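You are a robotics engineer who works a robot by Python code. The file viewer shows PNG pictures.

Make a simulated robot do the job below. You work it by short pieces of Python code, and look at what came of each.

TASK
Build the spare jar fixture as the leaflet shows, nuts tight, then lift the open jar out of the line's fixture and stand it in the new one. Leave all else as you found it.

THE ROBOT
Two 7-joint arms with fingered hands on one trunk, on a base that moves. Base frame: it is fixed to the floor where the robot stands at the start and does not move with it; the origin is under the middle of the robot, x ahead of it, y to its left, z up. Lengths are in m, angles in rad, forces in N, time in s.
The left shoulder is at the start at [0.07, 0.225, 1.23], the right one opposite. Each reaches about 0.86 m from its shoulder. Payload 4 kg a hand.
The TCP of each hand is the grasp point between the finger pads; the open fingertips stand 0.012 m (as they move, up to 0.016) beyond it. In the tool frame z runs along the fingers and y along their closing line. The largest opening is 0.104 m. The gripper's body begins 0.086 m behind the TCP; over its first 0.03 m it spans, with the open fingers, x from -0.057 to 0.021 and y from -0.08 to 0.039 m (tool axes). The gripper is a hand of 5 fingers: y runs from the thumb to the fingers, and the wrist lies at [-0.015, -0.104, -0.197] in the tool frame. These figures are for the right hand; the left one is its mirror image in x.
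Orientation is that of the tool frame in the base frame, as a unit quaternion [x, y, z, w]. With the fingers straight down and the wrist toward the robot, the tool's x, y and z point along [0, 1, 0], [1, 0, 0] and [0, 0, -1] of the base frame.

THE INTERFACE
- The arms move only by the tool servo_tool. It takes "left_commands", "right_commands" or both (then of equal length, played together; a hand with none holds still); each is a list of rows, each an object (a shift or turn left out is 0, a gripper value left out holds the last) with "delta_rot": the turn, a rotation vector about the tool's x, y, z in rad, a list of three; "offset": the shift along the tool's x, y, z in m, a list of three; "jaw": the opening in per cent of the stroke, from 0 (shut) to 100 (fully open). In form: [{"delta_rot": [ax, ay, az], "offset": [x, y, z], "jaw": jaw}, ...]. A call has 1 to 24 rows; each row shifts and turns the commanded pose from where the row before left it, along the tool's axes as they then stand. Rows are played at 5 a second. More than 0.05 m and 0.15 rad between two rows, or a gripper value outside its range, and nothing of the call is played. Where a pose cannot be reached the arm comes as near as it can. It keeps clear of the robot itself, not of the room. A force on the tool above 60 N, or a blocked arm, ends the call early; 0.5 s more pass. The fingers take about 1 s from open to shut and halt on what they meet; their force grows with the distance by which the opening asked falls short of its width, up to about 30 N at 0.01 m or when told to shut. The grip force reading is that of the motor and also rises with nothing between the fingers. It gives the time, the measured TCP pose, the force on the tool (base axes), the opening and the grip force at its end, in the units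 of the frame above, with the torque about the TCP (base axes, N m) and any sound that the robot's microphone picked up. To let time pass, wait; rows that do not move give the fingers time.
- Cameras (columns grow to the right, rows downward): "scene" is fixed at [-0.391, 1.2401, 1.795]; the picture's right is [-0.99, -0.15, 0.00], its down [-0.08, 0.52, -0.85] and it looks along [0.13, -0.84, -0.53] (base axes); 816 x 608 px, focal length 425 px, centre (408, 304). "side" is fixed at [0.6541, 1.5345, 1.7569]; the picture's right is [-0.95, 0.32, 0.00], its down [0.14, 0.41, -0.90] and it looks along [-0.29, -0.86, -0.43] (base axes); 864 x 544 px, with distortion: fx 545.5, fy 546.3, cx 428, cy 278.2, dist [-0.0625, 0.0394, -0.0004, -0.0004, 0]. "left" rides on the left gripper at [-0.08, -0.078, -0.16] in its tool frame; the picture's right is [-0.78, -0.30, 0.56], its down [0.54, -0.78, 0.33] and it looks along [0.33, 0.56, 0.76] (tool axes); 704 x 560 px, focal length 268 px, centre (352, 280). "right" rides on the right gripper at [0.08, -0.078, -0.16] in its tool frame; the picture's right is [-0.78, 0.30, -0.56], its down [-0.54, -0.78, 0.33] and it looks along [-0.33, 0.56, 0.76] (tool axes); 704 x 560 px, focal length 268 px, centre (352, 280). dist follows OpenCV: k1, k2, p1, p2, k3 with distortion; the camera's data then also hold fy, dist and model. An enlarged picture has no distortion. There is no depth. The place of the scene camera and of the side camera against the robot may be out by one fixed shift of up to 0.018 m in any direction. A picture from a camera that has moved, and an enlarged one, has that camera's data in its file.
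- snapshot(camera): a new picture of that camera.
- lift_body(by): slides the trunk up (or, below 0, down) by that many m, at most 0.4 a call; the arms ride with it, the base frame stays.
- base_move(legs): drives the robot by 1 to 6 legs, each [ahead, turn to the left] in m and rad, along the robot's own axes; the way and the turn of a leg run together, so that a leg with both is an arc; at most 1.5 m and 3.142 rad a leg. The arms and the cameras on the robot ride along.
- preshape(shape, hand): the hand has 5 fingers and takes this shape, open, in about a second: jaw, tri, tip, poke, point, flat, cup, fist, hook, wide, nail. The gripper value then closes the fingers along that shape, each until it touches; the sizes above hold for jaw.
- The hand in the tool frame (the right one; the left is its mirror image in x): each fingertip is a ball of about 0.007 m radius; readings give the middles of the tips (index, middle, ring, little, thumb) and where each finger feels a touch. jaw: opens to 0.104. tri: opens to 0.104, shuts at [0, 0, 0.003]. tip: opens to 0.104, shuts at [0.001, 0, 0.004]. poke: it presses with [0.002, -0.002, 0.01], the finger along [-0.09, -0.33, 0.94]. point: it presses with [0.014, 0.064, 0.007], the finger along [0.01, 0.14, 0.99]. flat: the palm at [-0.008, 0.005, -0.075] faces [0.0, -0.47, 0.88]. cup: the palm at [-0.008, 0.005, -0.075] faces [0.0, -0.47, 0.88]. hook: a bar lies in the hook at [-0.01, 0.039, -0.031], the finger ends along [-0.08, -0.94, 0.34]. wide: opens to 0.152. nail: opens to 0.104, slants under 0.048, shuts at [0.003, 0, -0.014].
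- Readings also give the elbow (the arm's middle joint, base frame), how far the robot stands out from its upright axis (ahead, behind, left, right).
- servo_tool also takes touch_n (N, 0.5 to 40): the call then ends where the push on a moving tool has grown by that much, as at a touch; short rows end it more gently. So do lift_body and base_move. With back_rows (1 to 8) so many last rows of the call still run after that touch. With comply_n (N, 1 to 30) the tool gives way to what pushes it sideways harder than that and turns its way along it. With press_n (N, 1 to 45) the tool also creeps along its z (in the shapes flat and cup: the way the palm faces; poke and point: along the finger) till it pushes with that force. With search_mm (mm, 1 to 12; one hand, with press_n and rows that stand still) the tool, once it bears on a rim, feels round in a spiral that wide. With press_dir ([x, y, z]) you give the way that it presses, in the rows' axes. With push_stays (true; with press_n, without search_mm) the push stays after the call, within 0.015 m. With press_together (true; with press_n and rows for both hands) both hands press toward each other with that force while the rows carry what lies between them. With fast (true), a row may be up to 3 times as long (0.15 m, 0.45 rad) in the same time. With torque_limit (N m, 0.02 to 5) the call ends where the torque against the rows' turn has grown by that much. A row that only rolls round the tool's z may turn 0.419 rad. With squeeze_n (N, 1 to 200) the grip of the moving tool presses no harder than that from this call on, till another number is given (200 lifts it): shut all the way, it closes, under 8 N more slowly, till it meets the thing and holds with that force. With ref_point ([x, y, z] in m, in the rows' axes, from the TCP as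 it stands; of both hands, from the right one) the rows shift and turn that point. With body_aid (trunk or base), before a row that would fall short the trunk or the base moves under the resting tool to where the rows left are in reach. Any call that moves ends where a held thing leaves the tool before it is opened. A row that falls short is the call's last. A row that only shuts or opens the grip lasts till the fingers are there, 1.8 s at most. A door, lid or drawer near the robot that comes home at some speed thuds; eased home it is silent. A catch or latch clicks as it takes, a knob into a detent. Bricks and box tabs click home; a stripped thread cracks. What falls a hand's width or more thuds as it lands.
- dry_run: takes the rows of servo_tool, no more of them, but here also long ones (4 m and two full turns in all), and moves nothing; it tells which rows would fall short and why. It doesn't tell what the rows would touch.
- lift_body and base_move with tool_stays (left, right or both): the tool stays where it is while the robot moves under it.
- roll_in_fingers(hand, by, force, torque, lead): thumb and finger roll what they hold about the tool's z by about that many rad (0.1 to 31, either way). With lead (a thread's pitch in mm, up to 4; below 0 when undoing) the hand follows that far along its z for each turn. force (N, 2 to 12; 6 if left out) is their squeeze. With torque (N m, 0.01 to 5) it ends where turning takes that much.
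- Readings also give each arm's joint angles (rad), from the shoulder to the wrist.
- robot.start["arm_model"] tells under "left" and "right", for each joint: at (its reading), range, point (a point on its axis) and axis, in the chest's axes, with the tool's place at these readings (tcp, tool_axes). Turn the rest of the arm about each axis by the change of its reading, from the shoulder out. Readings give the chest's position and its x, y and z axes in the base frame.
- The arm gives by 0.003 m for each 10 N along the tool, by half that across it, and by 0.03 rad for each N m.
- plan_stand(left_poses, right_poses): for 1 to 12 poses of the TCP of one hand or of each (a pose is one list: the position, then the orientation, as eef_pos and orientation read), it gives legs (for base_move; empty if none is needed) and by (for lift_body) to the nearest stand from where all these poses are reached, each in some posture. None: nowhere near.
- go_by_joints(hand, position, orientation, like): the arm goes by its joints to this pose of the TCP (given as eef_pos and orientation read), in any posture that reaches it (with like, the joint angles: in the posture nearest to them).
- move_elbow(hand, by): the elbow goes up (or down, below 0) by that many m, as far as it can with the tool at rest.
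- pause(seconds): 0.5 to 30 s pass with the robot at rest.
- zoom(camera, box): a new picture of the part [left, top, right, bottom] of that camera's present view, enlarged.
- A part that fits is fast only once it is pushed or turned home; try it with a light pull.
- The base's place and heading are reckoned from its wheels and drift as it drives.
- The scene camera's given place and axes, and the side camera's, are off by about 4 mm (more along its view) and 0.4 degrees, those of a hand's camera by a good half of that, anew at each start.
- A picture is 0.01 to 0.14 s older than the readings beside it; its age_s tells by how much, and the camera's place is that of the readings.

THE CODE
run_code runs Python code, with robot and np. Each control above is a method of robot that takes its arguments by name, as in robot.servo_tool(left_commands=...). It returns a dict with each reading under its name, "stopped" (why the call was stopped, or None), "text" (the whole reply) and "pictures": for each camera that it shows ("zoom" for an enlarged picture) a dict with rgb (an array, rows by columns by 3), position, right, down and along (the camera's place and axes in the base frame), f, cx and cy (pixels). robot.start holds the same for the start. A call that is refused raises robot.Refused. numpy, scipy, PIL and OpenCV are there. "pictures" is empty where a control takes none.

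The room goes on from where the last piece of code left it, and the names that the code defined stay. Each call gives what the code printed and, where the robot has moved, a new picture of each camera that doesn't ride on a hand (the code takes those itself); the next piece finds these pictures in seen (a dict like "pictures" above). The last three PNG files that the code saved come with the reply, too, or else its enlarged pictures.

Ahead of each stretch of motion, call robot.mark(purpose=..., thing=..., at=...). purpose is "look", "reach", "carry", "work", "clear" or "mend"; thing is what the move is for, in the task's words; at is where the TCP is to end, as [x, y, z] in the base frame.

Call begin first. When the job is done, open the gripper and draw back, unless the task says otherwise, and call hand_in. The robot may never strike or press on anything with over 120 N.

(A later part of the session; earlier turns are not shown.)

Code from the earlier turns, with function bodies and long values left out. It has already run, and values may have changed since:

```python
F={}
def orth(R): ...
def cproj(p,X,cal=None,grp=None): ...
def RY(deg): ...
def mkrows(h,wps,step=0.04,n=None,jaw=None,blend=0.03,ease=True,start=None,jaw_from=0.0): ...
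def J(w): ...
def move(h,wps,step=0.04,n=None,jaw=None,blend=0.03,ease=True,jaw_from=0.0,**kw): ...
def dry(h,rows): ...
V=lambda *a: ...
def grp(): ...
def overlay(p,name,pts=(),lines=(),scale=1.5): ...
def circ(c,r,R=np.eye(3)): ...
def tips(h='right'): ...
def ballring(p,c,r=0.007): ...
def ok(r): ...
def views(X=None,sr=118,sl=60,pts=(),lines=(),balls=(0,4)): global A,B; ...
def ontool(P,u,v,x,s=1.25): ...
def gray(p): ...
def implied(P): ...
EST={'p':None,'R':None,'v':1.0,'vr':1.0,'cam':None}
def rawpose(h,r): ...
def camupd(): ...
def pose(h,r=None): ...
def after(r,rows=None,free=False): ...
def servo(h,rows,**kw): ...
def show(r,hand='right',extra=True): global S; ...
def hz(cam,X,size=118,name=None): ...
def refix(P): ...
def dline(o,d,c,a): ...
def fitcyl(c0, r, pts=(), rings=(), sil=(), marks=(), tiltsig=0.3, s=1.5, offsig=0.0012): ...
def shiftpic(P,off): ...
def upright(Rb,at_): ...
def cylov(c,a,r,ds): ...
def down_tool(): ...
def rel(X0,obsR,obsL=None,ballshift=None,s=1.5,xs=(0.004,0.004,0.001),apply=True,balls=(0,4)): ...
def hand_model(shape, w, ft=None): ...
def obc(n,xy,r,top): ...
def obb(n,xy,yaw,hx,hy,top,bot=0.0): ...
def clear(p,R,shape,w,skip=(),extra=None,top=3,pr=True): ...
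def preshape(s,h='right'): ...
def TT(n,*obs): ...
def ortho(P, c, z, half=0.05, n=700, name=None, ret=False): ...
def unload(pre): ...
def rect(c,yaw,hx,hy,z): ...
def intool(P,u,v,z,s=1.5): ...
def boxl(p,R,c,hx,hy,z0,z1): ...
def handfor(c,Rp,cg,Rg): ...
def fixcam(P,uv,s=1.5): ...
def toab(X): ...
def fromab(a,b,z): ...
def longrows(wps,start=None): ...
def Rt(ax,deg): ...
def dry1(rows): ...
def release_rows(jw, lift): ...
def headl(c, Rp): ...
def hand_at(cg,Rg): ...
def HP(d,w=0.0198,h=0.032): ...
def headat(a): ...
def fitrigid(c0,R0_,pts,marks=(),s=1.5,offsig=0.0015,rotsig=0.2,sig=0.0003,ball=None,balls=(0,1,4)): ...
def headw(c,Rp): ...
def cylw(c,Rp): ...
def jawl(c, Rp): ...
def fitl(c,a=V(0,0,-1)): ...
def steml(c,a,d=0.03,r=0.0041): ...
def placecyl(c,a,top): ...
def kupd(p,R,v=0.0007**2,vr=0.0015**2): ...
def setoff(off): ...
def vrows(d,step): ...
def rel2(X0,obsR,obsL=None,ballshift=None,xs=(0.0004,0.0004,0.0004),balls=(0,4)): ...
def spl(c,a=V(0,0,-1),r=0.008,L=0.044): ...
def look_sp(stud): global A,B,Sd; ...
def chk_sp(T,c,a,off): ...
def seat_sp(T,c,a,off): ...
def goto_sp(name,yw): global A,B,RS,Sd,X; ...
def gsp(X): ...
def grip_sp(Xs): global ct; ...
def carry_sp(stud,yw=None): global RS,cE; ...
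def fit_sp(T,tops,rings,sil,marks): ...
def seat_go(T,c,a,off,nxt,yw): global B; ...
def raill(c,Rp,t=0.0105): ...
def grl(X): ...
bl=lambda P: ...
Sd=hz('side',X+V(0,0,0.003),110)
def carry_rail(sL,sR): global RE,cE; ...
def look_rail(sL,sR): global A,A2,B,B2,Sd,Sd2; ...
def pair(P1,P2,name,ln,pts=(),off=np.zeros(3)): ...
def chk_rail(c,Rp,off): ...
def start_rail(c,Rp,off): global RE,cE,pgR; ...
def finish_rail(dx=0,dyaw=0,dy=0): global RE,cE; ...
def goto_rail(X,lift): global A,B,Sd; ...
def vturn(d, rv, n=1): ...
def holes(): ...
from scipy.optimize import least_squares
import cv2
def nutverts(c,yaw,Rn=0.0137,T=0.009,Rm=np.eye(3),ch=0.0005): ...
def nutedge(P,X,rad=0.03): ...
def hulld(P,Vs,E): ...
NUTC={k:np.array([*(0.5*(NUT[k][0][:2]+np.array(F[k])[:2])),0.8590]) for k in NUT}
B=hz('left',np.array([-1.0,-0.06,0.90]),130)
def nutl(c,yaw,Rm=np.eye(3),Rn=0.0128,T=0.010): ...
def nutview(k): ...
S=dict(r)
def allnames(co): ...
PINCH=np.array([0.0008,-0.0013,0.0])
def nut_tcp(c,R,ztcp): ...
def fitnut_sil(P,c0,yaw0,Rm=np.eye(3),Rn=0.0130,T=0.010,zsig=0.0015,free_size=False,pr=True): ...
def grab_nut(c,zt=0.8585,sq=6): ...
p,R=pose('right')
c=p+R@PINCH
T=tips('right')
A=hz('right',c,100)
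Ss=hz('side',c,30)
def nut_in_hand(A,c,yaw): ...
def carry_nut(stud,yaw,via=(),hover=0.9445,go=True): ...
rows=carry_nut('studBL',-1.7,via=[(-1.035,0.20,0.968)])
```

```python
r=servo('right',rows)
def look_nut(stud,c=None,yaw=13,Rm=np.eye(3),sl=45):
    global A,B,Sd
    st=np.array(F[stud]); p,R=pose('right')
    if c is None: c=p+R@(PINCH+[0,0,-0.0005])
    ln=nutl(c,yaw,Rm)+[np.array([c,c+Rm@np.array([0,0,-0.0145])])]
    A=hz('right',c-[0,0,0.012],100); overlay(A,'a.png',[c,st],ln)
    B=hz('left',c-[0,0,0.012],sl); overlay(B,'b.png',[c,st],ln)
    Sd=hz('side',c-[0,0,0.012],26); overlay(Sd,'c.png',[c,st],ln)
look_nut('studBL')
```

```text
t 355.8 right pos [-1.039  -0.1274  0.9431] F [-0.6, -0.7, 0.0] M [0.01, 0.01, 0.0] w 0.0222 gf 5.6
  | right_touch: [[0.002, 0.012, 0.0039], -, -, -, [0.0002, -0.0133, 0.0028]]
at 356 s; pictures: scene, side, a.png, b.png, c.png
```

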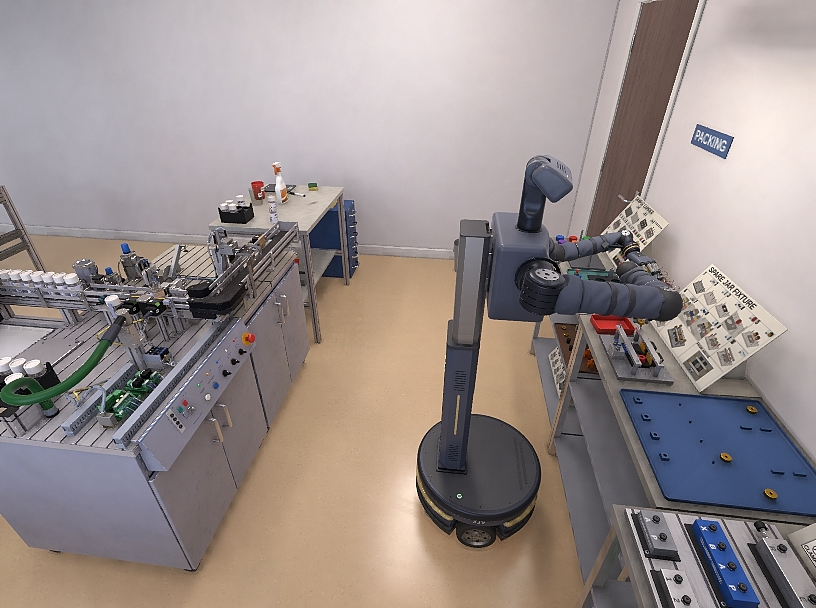

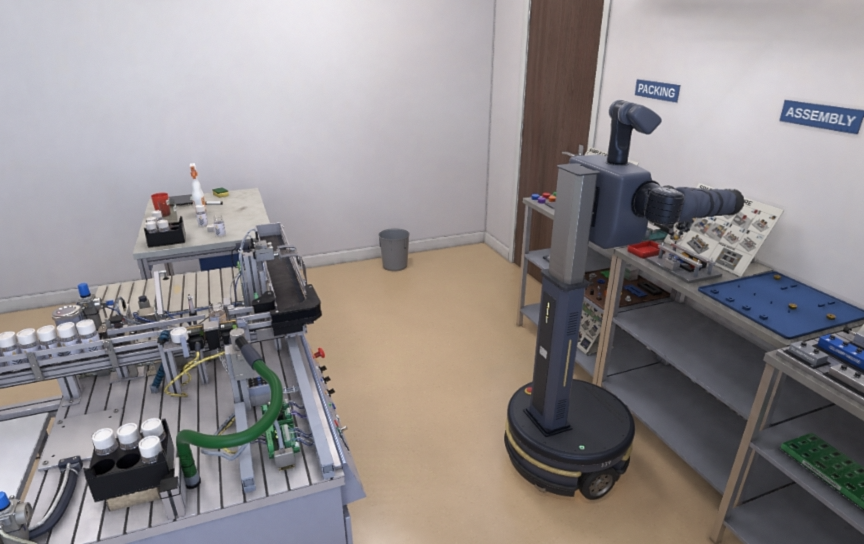

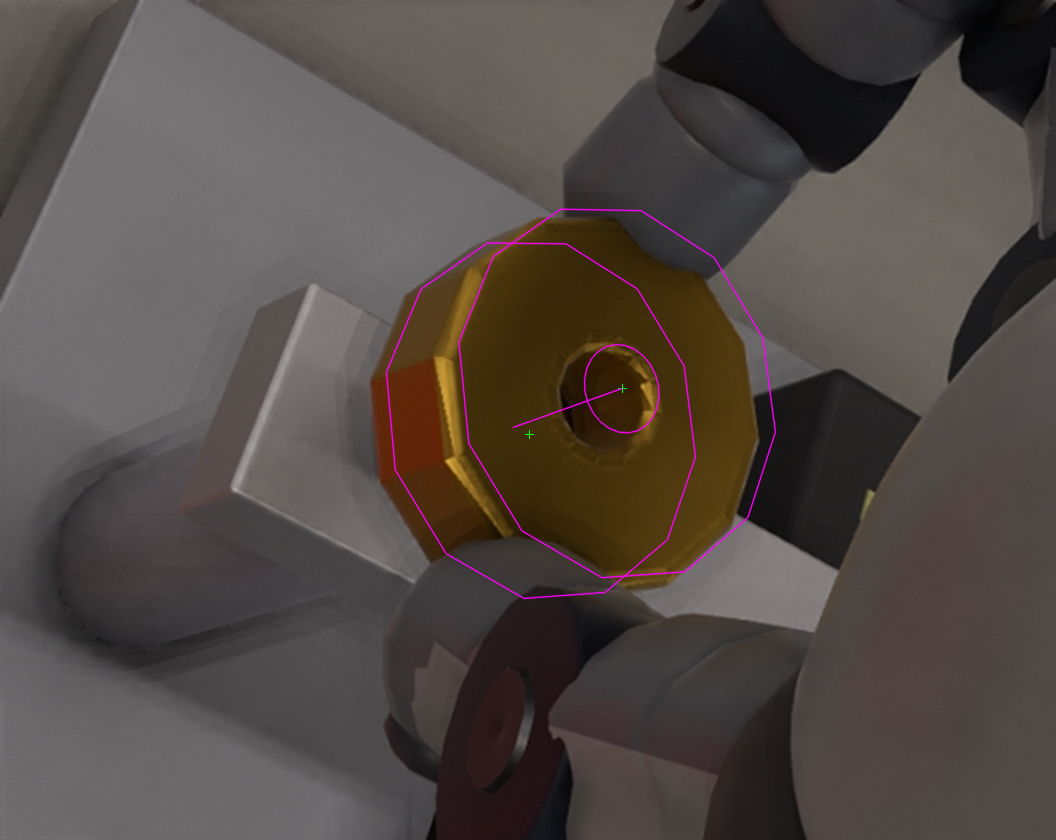

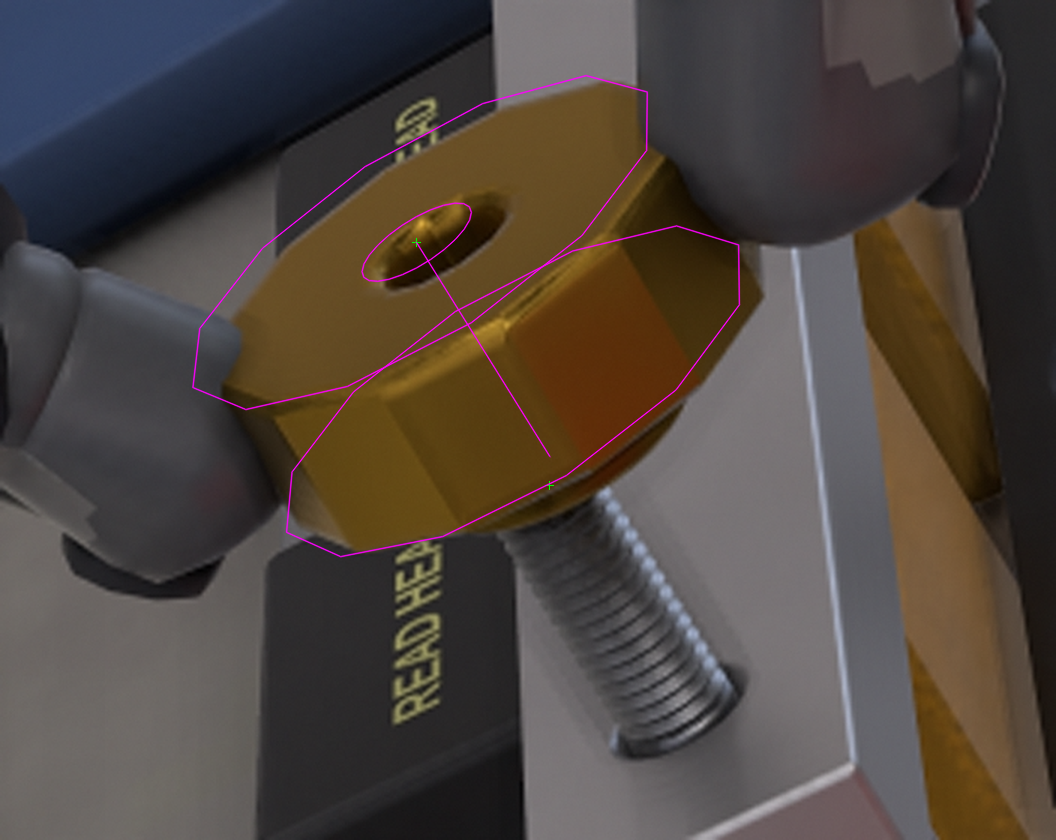

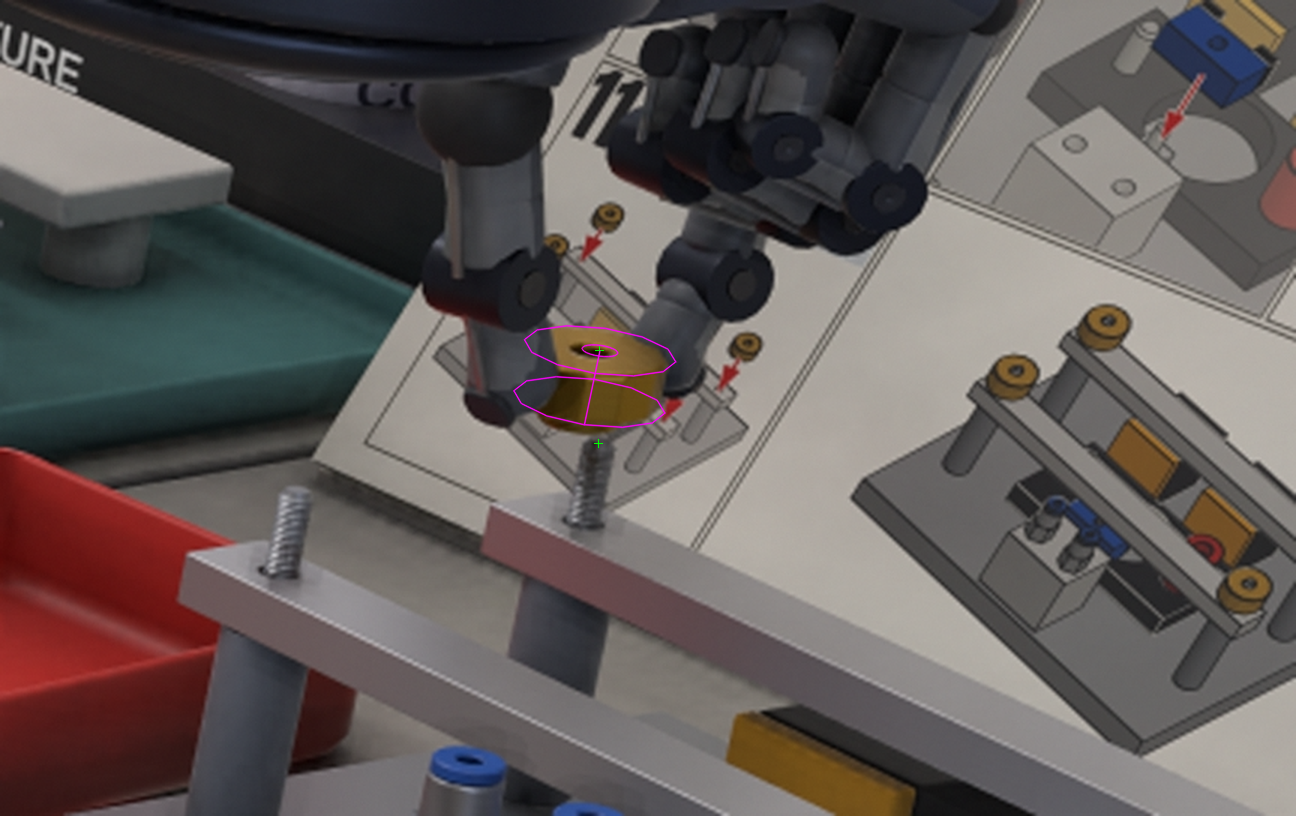

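```python
from scipy.spatial.transform import Rotation as SR
def brass_edge(P,X,thr=0.33,step=5):
    im=cv2.GaussianBlur(P['rgb'].astype(np.float32),(0,0),0.8)
    s=(im[...,0]-im[...,2])/(im[...,0]+im[...,2]+8)
    m=((s>thr)).astype(np.uint8)
    m=cv2.morphologyEx(m,cv2.MORPH_OPEN,np.ones((3,3),np.uint8))
    m=cv2.morphologyEx(m,cv2.MORPH_CLOSE,np.ones((5,5),np.uint8))
    n,lab=cv2.connectedComponents(m)
    a=np.linspace(0,6.28,16); ids=[]
    for t in a:
        u,v=cproj(P,np.array(X)+0.008*np.array([np.cos(t),np.sin(t),0]))[:2]
        if 0<=v<lab.shape[0] and 0<=u<lab.shape[1] and lab[int(v),int(u)]>0: ids.append(lab[int(v),int(u)])
    m=(lab==max(set(ids),key=ids.count)).astype(np.uint8)
    cs,_=cv2.findContours(m,cv2.RETR_EXTERNAL,cv2.CHAIN_APPROX_NONE)
    return max(cs,key=len)[:,0,:].astype(float)[::step]+0.5
def lin(P,X):
    u0=np.array(cproj(P,X)[:2]); Jm=np.array([(np.array(cproj(P,X+e*1e-3)[:2])-u0)/1e-3 for e in np.eye(3)]).T
    return np.linalg.norm(Jm,2)*1e-3
ND={'R':0.0129,'T':0.010,'H':0.0145,'rh':0.008}
def hubverts(c,Rm,rh,T,H):
    a=np.linspace(0,2*np.pi,17)[:-1]; ring=np.c_[np.cos(a),np.sin(a),0*a]
    return np.vstack([c+(ring*rh+[0,0,-T])@Rm.T,c+(ring*rh+[0,0,-H])@Rm.T])
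def fitnut(c0,yaw0,hand,fixed,pts=(),marks=(),free=False,offsig=0.0015,tiltsig=4.0,pr=True,s=1.5):
    # hand: pictures of the right camera (shifted by off), fixed: others
    Ps=list(hand)+list(fixed); Es=[brass_edge(P,c0) for P in Ps]; sc=[lin(P,c0) for P in Ps]
    ish=lambda P:any(P is h for h in hand)
    def unpack(q):
        c=c0+q[:3]*1e-3; Rm=SR.from_rotvec(np.radians([q[4],q[5],0])).as_matrix(); off=q[6:9]*1e-3
        d=q[9:13]*1e-3 if free else np.array([ND['R'],ND['T'],ND['H'],ND['rh']])
        return c,Rm,off,d
    def res(q):
        c,Rm,off,d=unpack(q); out=[]
        for P,E,k in zip(Ps,Es,sc):
            cc=c-off if ish(P) else c
            d1=hulld(P,nutverts(cc,q[3],d[0],d[1],Rm,ch=0.0007),E); d2=hulld(P,hubverts(cc,Rm,d[3],d[1],d[2]),E)
            out.append(np.minimum(d1,d2)/k/0.15*np.sqrt(12/len(E))*2)
        for P,u,v in pts:
            cc=c-off if ish(P) else c
            out.append((np.array(cproj(P,cc)[:2])-np.array([u,v])/s)/lin(P,c0)/0.25)
        for P,u,v,X in marks:
            out.append((np.array(cproj(P,np.array(X)-off)[:2])-np.array([u,v])/s)/lin(P,c0)/0.4)
        out.append(off/offsig*0.5); out.append(q[4:6]/tiltsig*0.5)
        out.append((q[9:13]-np.array([ND['R'],ND['T'],ND['H'],ND['rh']])*1e3)*0.3)
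        return np.concatenate(out)
    q0=np.r_[0,0,0,yaw0,0,0,0,0,0,np.array([ND['R'],ND['T'],ND['H'],ND['rh']])*1e3]
    jac=lambda q:np.array([(res(q+e*0.03)-res(q-e*0.03))/0.06 for e in np.eye(13)]).T
    o=least_squares(res,q0,jac=jac,loss='soft_l1',f_scale=1.5,max_nfev=25)
    o=least_squares(res,o.x,jac=jac,loss='cauchy',f_scale=0.7,max_nfev=25)
    c,Rm,off,d=unpack(o.x)
    if pr: print('top',np.round(c,4),'yaw',round(o.x[3],1),'tilt xy',np.round(o.x[4:6],1),'off',np.round(off*1e3,1),'dims',np.round(d*1e3,2),'bottom',np.round(c+Rm@[0,0,-d[2]],4))
    return c,Rm,o.x[3],off,Es
p,R=pose('right'); c0=p+R@(PINCH+[0,0,-0.0005])
import time; t0=time.time()
cN,RmN,yN,offN,Es=fitnut(c0,13,[A],[B,Sd],pts=[(A,607,402),(B,441,241),(Sd,590,349)],free=True)
print(time.time()-t0)
st=np.array(F['studBL'])
def studl(st): 
    a=np.linspace(0,2*np.pi,25); ring=np.c_[np.cos(a),np.sin(a),0*a]*0.003
    return [st+ring+[0,0,-0.001],st+ring+[0,0,-0.008],st+ring+[0,0,-0.0156]]
def shownut(c,Rm,yw,off,st):
    for P,nm,o_ in ((A,'a.png',off),(B,'b.png',0*off),(Sd,'c.png',0*off)):
        overlay(P,nm,[c-o_,st-o_],nutl(c-o_,yw,Rm)+[np.array([c-o_,c-o_+Rm@np.array([0,0,-ND['H']])])]+studl(st-o_))
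shownut(cN,RmN,yN,offN,st)
```

```text
top [-1.0366 -0.1294  0.9433] yaw 12.7 tilt xy [2.2 0.1] off [-3.8  3.8 -8.5] dims [11.99 10.37 13.37  6.99] bottom [-1.0366 -0.1289  0.9299]
14.72633147239685
at 356 s; pictures: a.png, b.png, c.png
```

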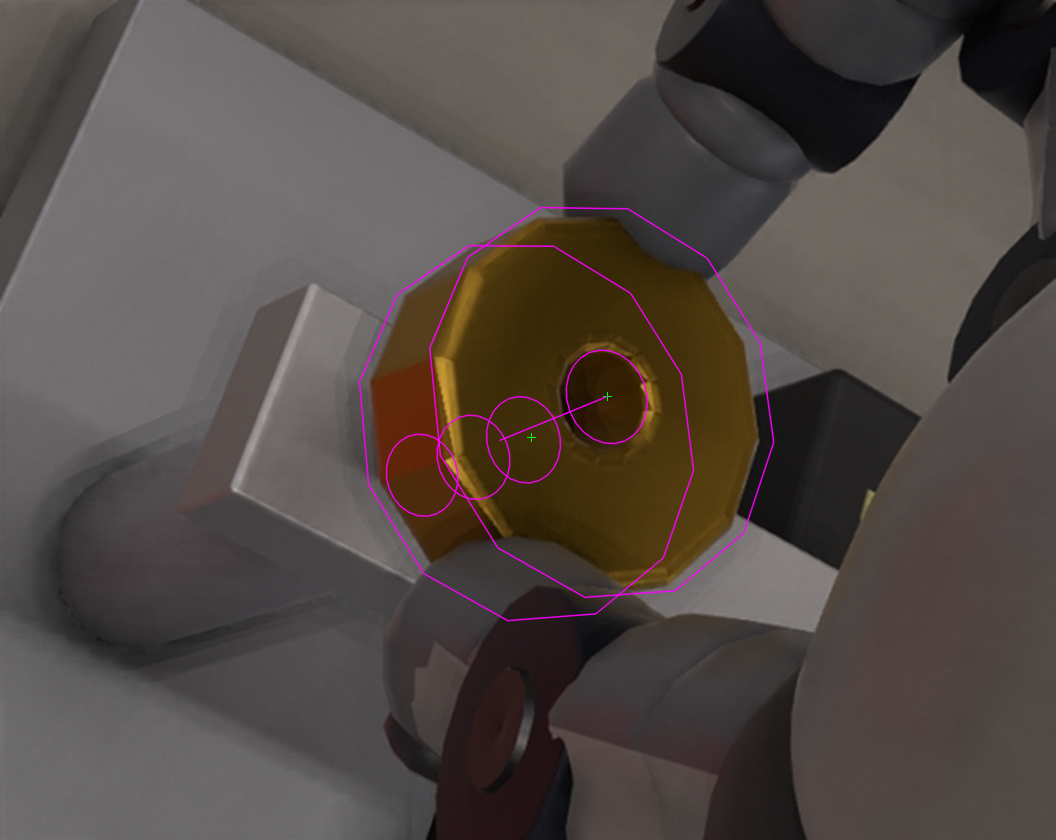

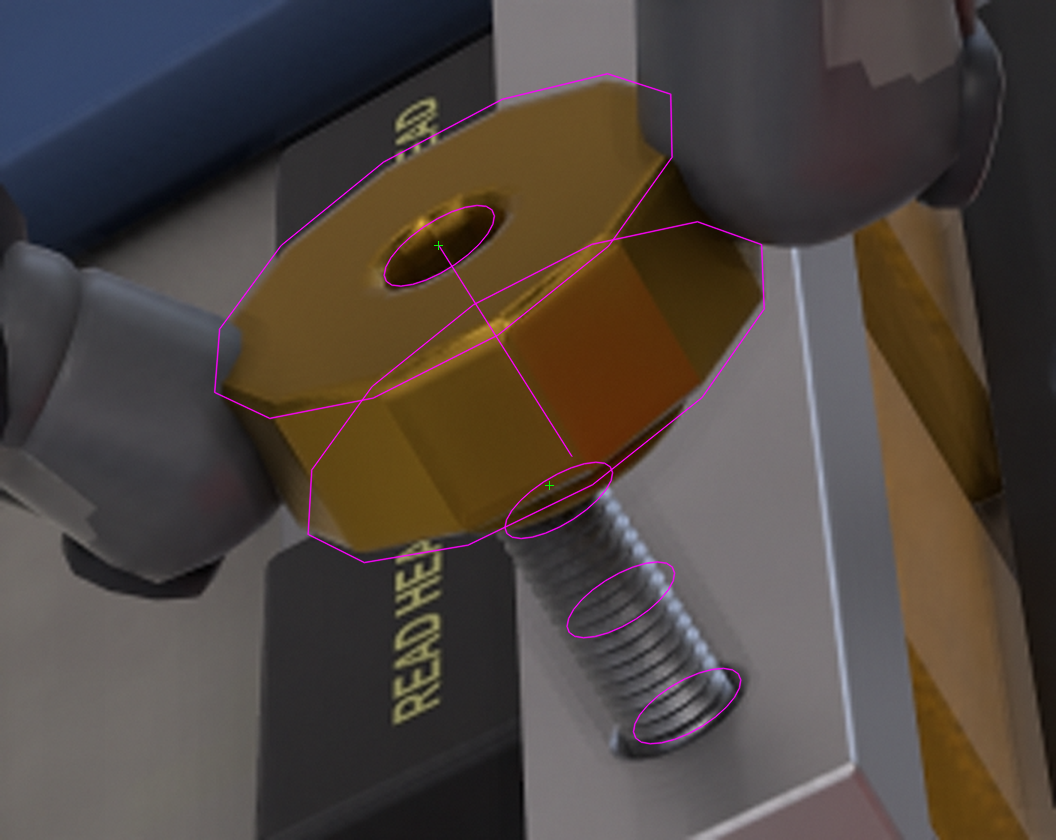

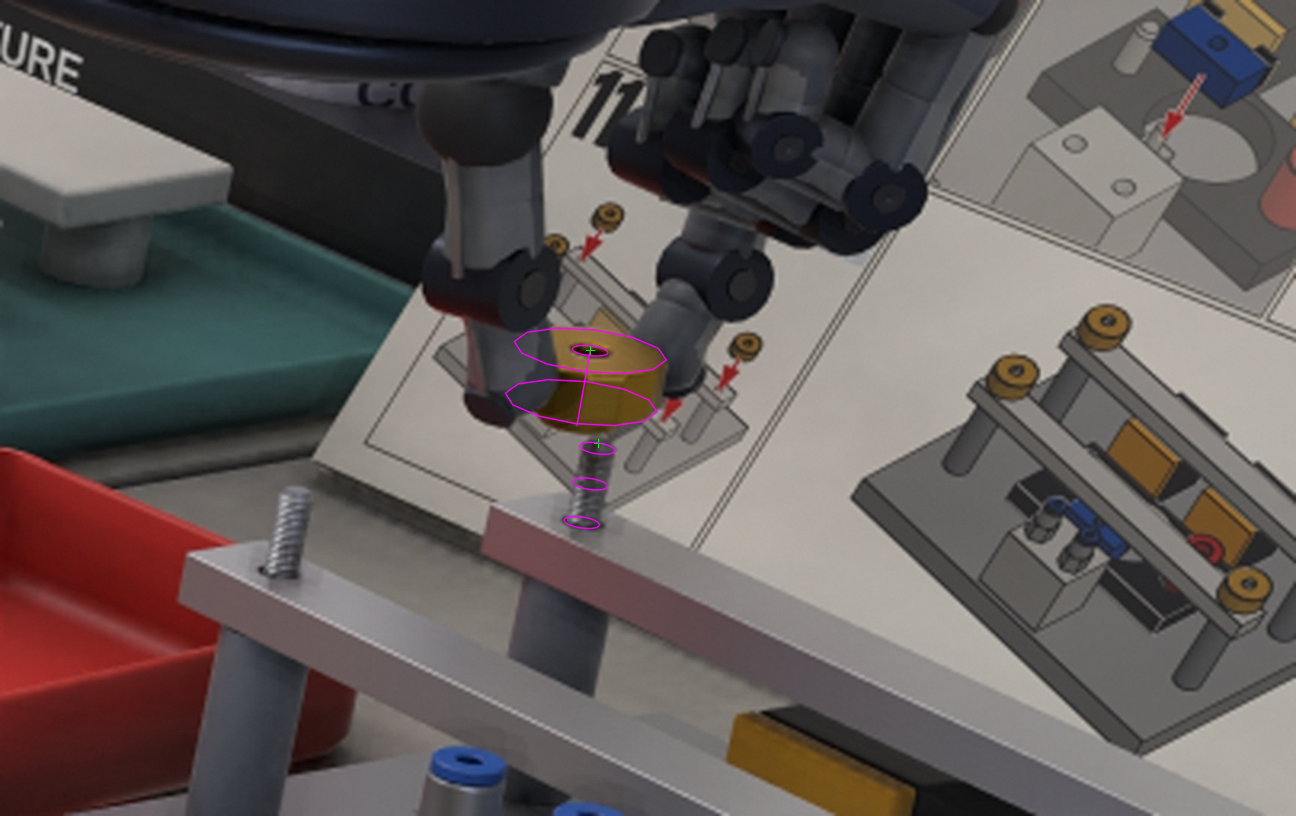

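```python
def jointfit(obs,init,hand,sil=(),offsig=0.0012,zprior={},pr=True,s=1.5):
    # obs: (name,P,u,v[,sig mm]); sil: (name,P,u,v) points on a vertical axis through name
    names=list(init); ish=lambda P:any(P is h for h in hand)
    def res(q):
        off=q[:3]*1e-3; X={n:np.array(init[n])+q[3+3*i:6+3*i]*1e-3 for i,n in enumerate(names)}; out=[]
        for o in obs:
            n,P,u,v=o[:4]; sg=o[4] if len(o)>4 else 0.25
            out.append((np.array(cproj(P,X[n]-(off if ish(P) else 0))[:2])-np.array([u,v])/s)/lin(P,init[n])/sg)
        for n,P,u,v in sil:
            a=np.array(cproj(P,X[n]-(off if ish(P) else 0))[:2]); b=np.array(cproj(P,X[n]-[0,0,0.012]-(off if ish(P) else 0))[:2]); d=(b-a)/np.linalg.norm(b-a); w=np.array([u,v])/s-a
            out.append([(d[0]*w[1]-d[1]*w[0])/lin(P,init[n])/0.2])
        for n,(ix,sg) in zprior.items(): out.append(((X[n]-np.array(init[n]))/np.array(sg)))
        out.append(off/offsig)
        return np.concatenate(out)
    n=3+3*len(names)
    o=least_squares(res,np.zeros(n),jac=lambda q:np.array([(res(q+e*0.03)-res(q-e*0.03))/0.06 for e in np.eye(n)]).T)
    X={n_:np.array(init[n_])+o.x[3+3*i:6+3*i]*1e-3 for i,n_ in enumerate(names)}
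    if pr: print({k:np.round(v,4).tolist() for k,v in X.items()},'off',np.round(o.x[:3],1),'res',np.round(o.fun,1))
    return X,o.x[:3]*1e-3
Xs,offN=jointfit([('nut',A,607,402),('nut',B,441,241),('nut',Sd,590,349,0.4),('cor',A,234,488),('cor',B,853,765),('cor',Sd,492,505,0.4),('stud',Sd,597,441,0.5)],
  {'nut':c0,'cor':st+[0.0087,-0.014,-0.0156],'stud':st},[A],sil=[('stud',B,556,516),('stud',B,665,690),('stud',Sd,590,490)],zprior={'stud':(0,[0.0005,0.0005,0.0004]),'cor':(0,[0.001,0.001,0.0004])})
print(np.round((Xs['stud']-Xs['nut'])*1e3,1))
ND.update(R=0.0127)
cN,RmN,yN,off2,Es=fitnut(Xs['nut']-offN,13,[A],[],pts=[(A,607,402)],offsig=0.00001)
```

```text
{'nut': [-1.0364, -0.129, 0.9434], 'cor': [-1.0308, -0.1392, 0.9104], 'stud': [-1.0395, -0.1255, 0.9263]} off [-0.   0.  -0.1] res [-0.3 -0.4  0.1 -0.6  0.2  0.6  0.3  0.5 -0.3  0.2 -0.6 -0.8  0.9  0.3  0.2  0.1 -0.4 -0.9 -0.2  0.1 -0.5  0.2 -0.6 -0.   0.  -0.1]
[ -3.1   3.4 -17.1]
top [-1.0361 -0.1299  0.9444] yaw 12.0 tilt xy [ 4.3 -1.1] off [-0. -0.  0.] dims [12.7 10.  14.5  8. ] bottom [-1.0358 -0.1288  0.93  ]
at 356 s; pictures: none, as the robot has not moved
```

```python
p,R=pose('right'); print(R[:,2], R.T@(Xs['nut']-p))
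rows=vrows(np.array([-0.0031,0.0029,-0.0005]),0.003)+[{'offset':[0,0,0]}]+vrows(np.array([0,0,-0.009]),0.0015)
r=servo('right',rows,touch_n=2.5)
p2,R=pose('right'); look_nut('studBL',c=Xs['nut']+(p2-p))
```

```text
[-0.0035  0.0004 -1.    ] [ 0.0015 -0.0026 -0.0003]
t 357.8 right pos [-1.0413 -0.1232  0.9394] F [-0.2, -0.3, 0.7] M [0.01, -0.01, 0.0] w 0.0203 gf 6.0
  | right_touch: [[-0.0005, 0.0119, 0.0035], -, -, -, [0.0003, -0.013, 0.0031]]
  | stopped in row 7 (right hand): the force on the tool changed by as much as was asked; the commanded pose now lies on the row's line, as far along as the tool got
at 358 s; pictures: scene, side, a.png, b.png, c.png
```

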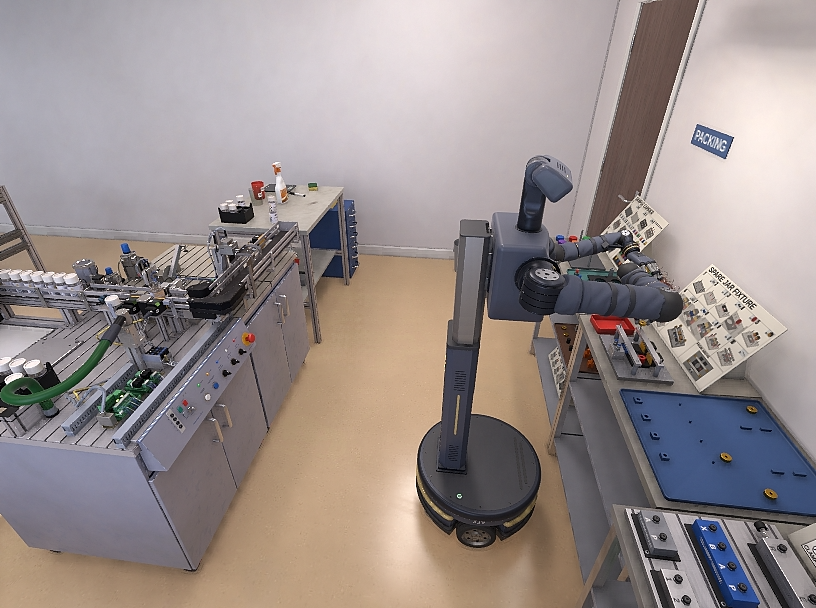

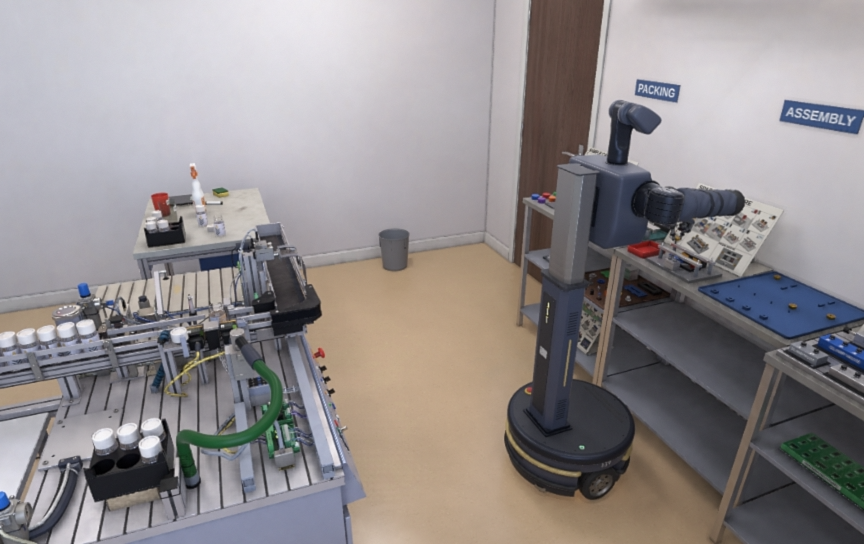

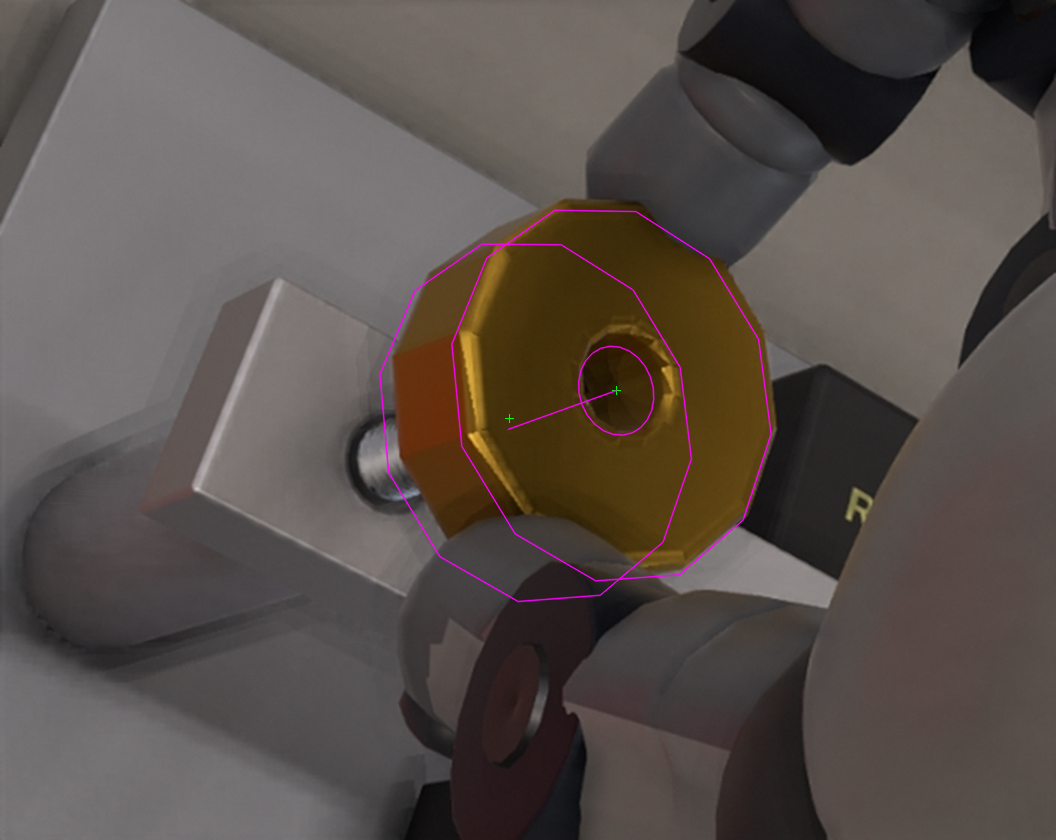

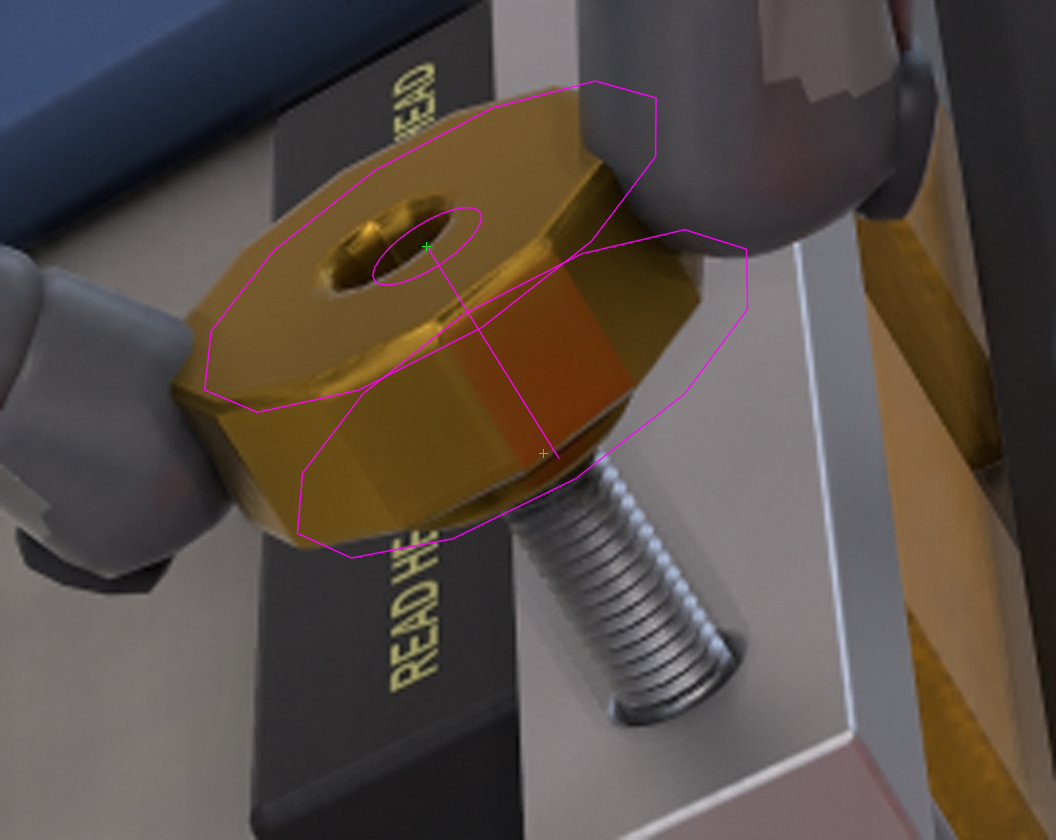

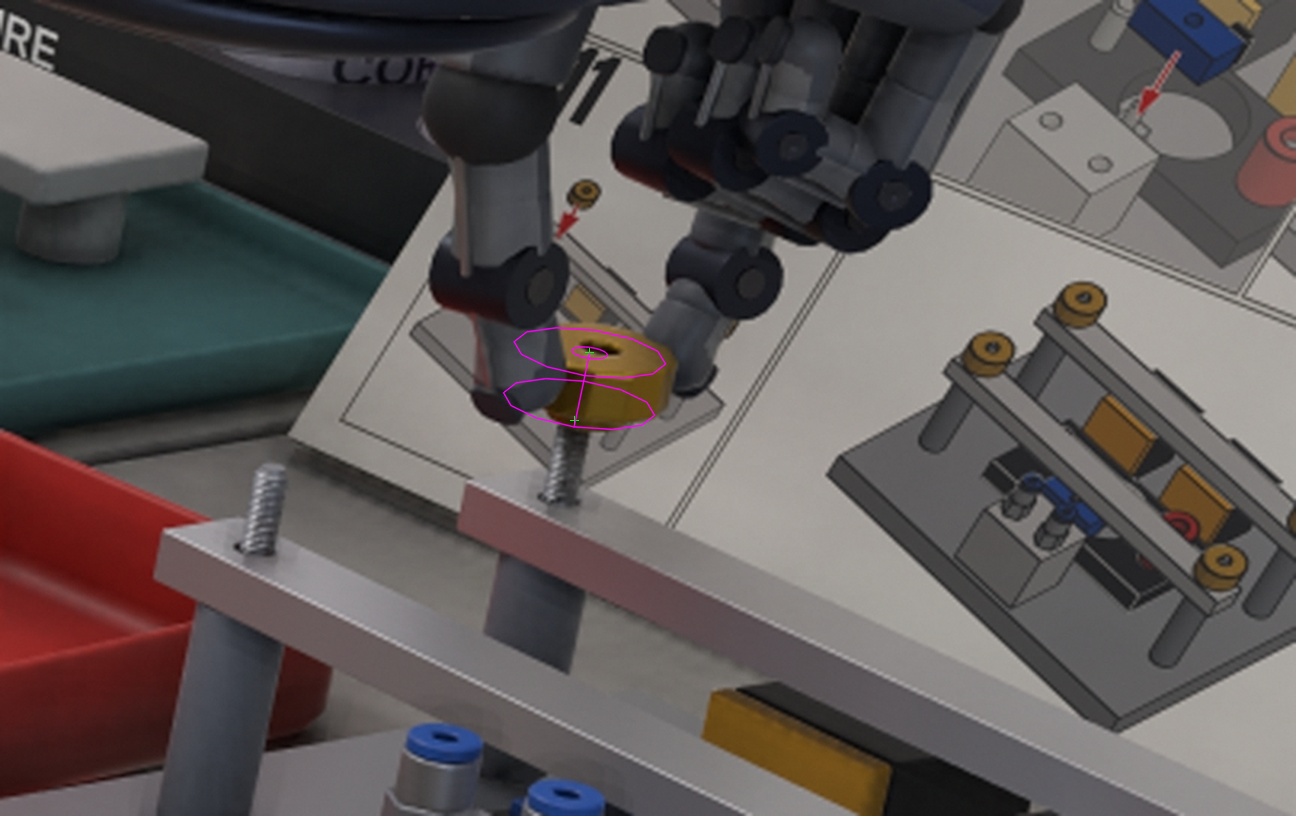

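```python
Xs0=Xs; F['studBL']=Xs['stud'].copy(); st=F['studBL']; corBL=Xs['cor'].copy()
Xs,offN=jointfit([('nut',A,628,384),('nut',B,385,245),('nut',Sd,598,350,0.4),('cor',A,194,490),('cor',B,852,733),('cor',Sd,468,482,0.4)],
  {'nut':Xs0['nut']+(p2-p),'cor':corBL,'stud':st},[A],sil=[('stud',B,556,483),('stud',B,665,658),('stud',Sd,566,465)],zprior={'stud':(0,[0.0003,0.0003,0.0003]),'cor':(0,[0.0003,0.0003,0.0003])})
print(np.round((Xs['stud']-Xs['nut'])*1e3,1), R.T@(Xs['nut']-offN-p2))
cN,RmN,yN,off2,Es=fitnut(Xs['nut']-offN,13,[A],[],pts=[(A,628,384)],offsig=0.00001)
```

```text
{'nut': [-1.0404, -0.1241, 0.9405], 'cor': [-1.0307, -0.1392, 0.9103], 'stud': [-1.0394, -0.1254, 0.9263]} off [-1.1  0.4  0.3] res [-0.3 -0.2  0.6 -0.   1.  -0.5  0.5  0.  -0.4  0.3 -0.8 -0.5 -0.3 -0.2 -0.2  0.5  0.4  0.   0.4  0.2 -0.3 -0.9  0.3  0.2]
[  1.   -1.3 -14.2] [ 0.0012 -0.002  -0.0008]
top [-1.0393 -0.1251  0.9409] yaw 10.3 tilt xy [ 2.8 -1.8] off [-0.  0. -0.] dims [12.7 10.  14.5  8. ] bottom [-1.0388 -0.1244  0.9264]
at 358 s; pictures: none, as the robot has not moved
```

```python
p=p2
rows=vrows(np.array([0.0007,-0.0014,0.0005]),0.003)+[{'offset':[0,0,0]}]+vrows(np.array([0,0,-0.005]),0.001)
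r=servo('right',rows,touch_n=2.5)
p2,R=pose('right'); look_nut('studBL',c=Xs['nut']+(p2-p))
```

```text
t 359.6 right pos [-1.0405 -0.124   0.9353] F [-0.8, 0.0, -1.2] M [0.02, 0.01, -0.03] w 0.0186 gf 6.3
  | right_touch: [[0.0008, 0.0112, 0.0043], -, -, -, [0.0006, -0.0128, 0.0033]]
at 360 s; pictures: scene, side, a.png, b.png, c.png
```

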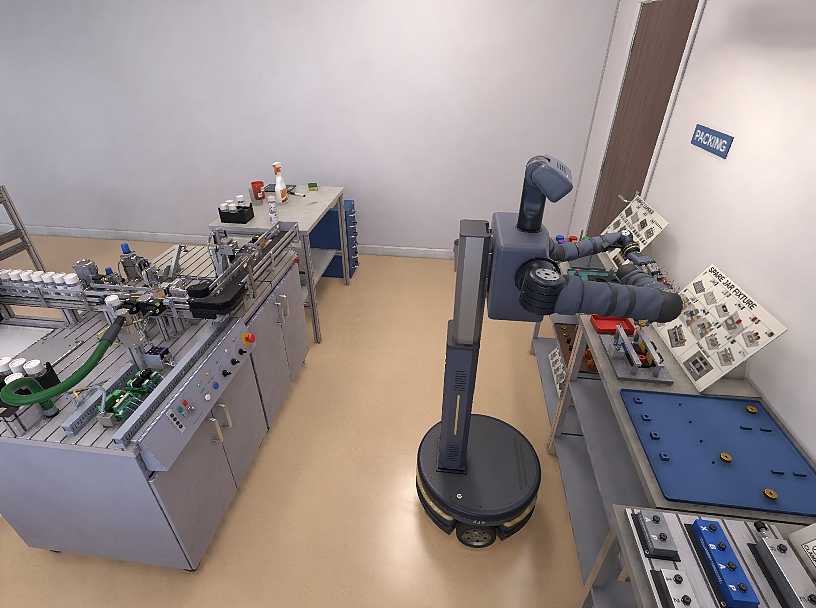

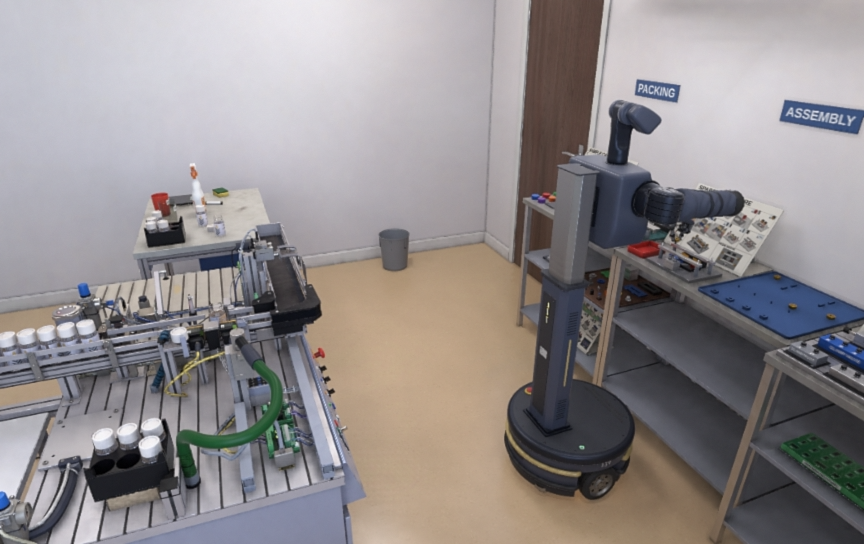

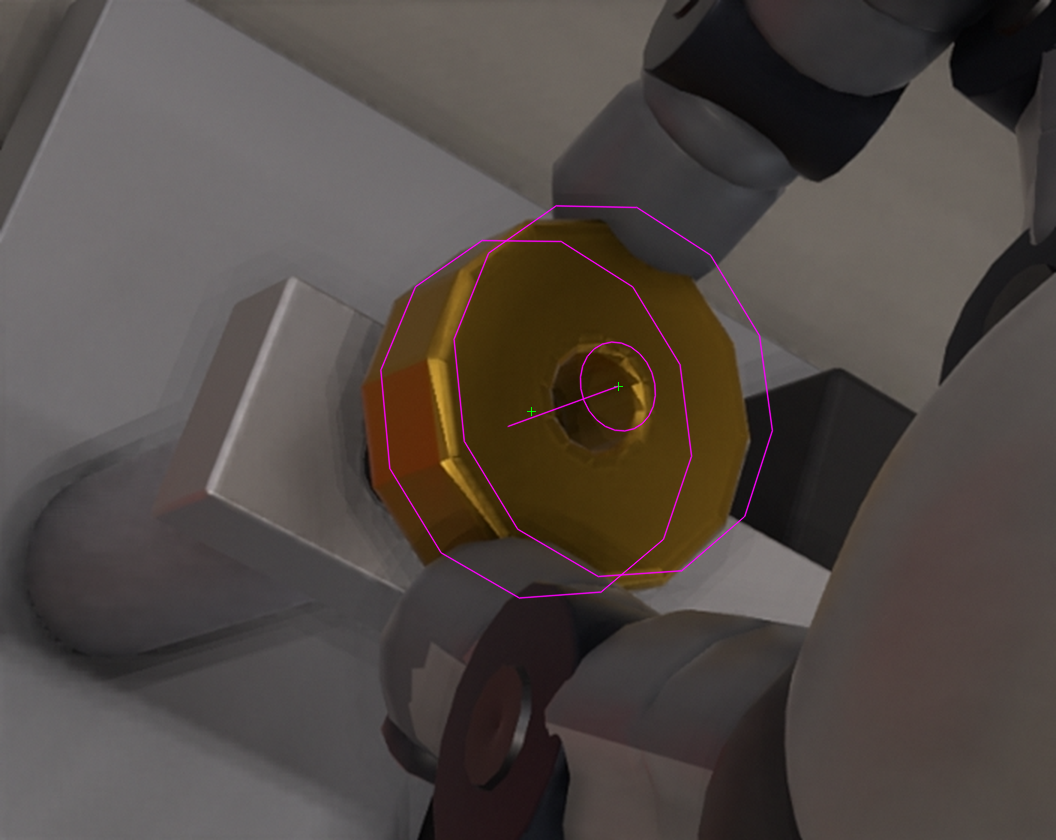

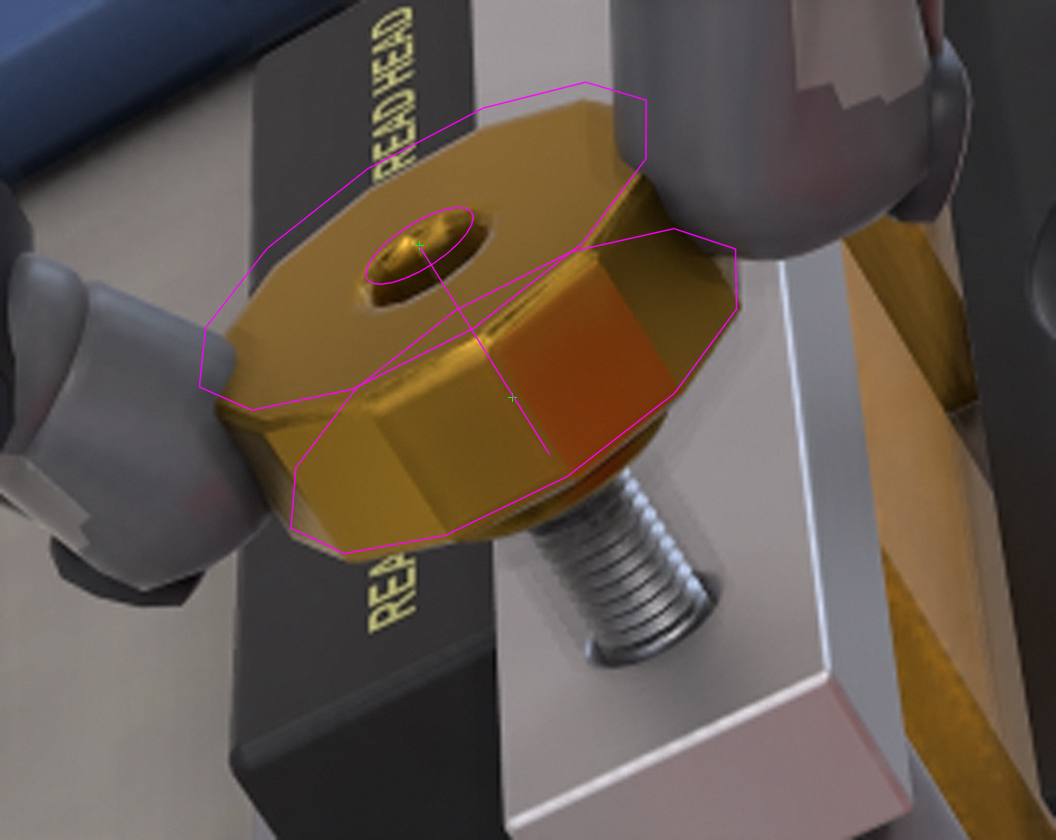

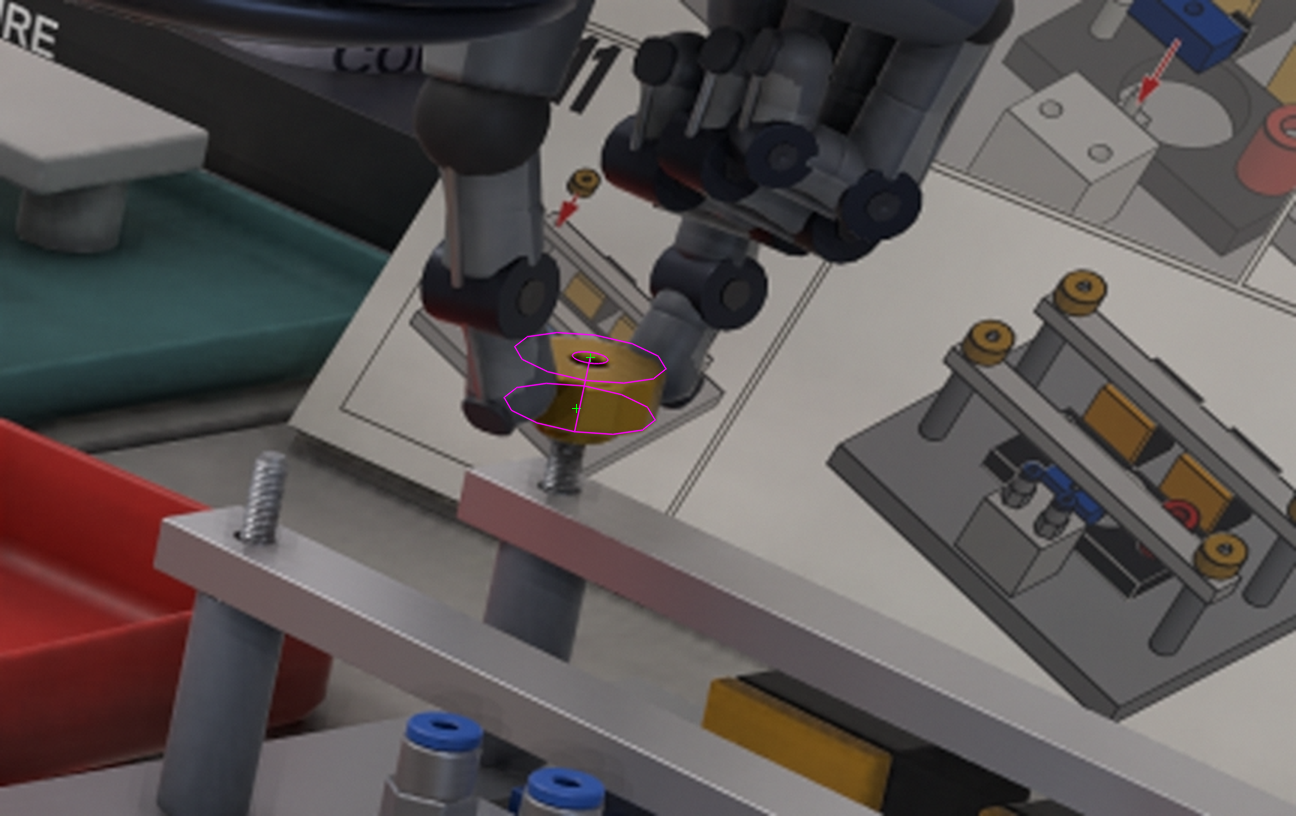

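```python
cprev=Xs['nut']+(p2-p)+[0,0,-0.001]; p=p2
r=servo('right',vrows(np.array([0,0,-0.012]),0.0015),touch_n=3)
p2,R=pose('right'); look_nut('studBL',c=np.array([st[0],st[1],cprev[2]+(p2-p)[2]]))
```

```text
t 361.6 right pos [-1.0407 -0.1245  0.9281] F [0.1, -1.2, 2.0] M [-0.03, 0.05, -0.02] w 0.0181 gf 6.0
  | right_touch: [[0.0011, 0.0122, 0.0046], -, -, -, [-0.0012, -0.0126, 0.0026]]
  | stopped in row 8 (right hand): the force on the tool changed by as much as was asked; the commanded pose now lies on the row's line, as far along as the tool got
at 362 s; pictures: scene, side, a.png, b.png, c.png
```

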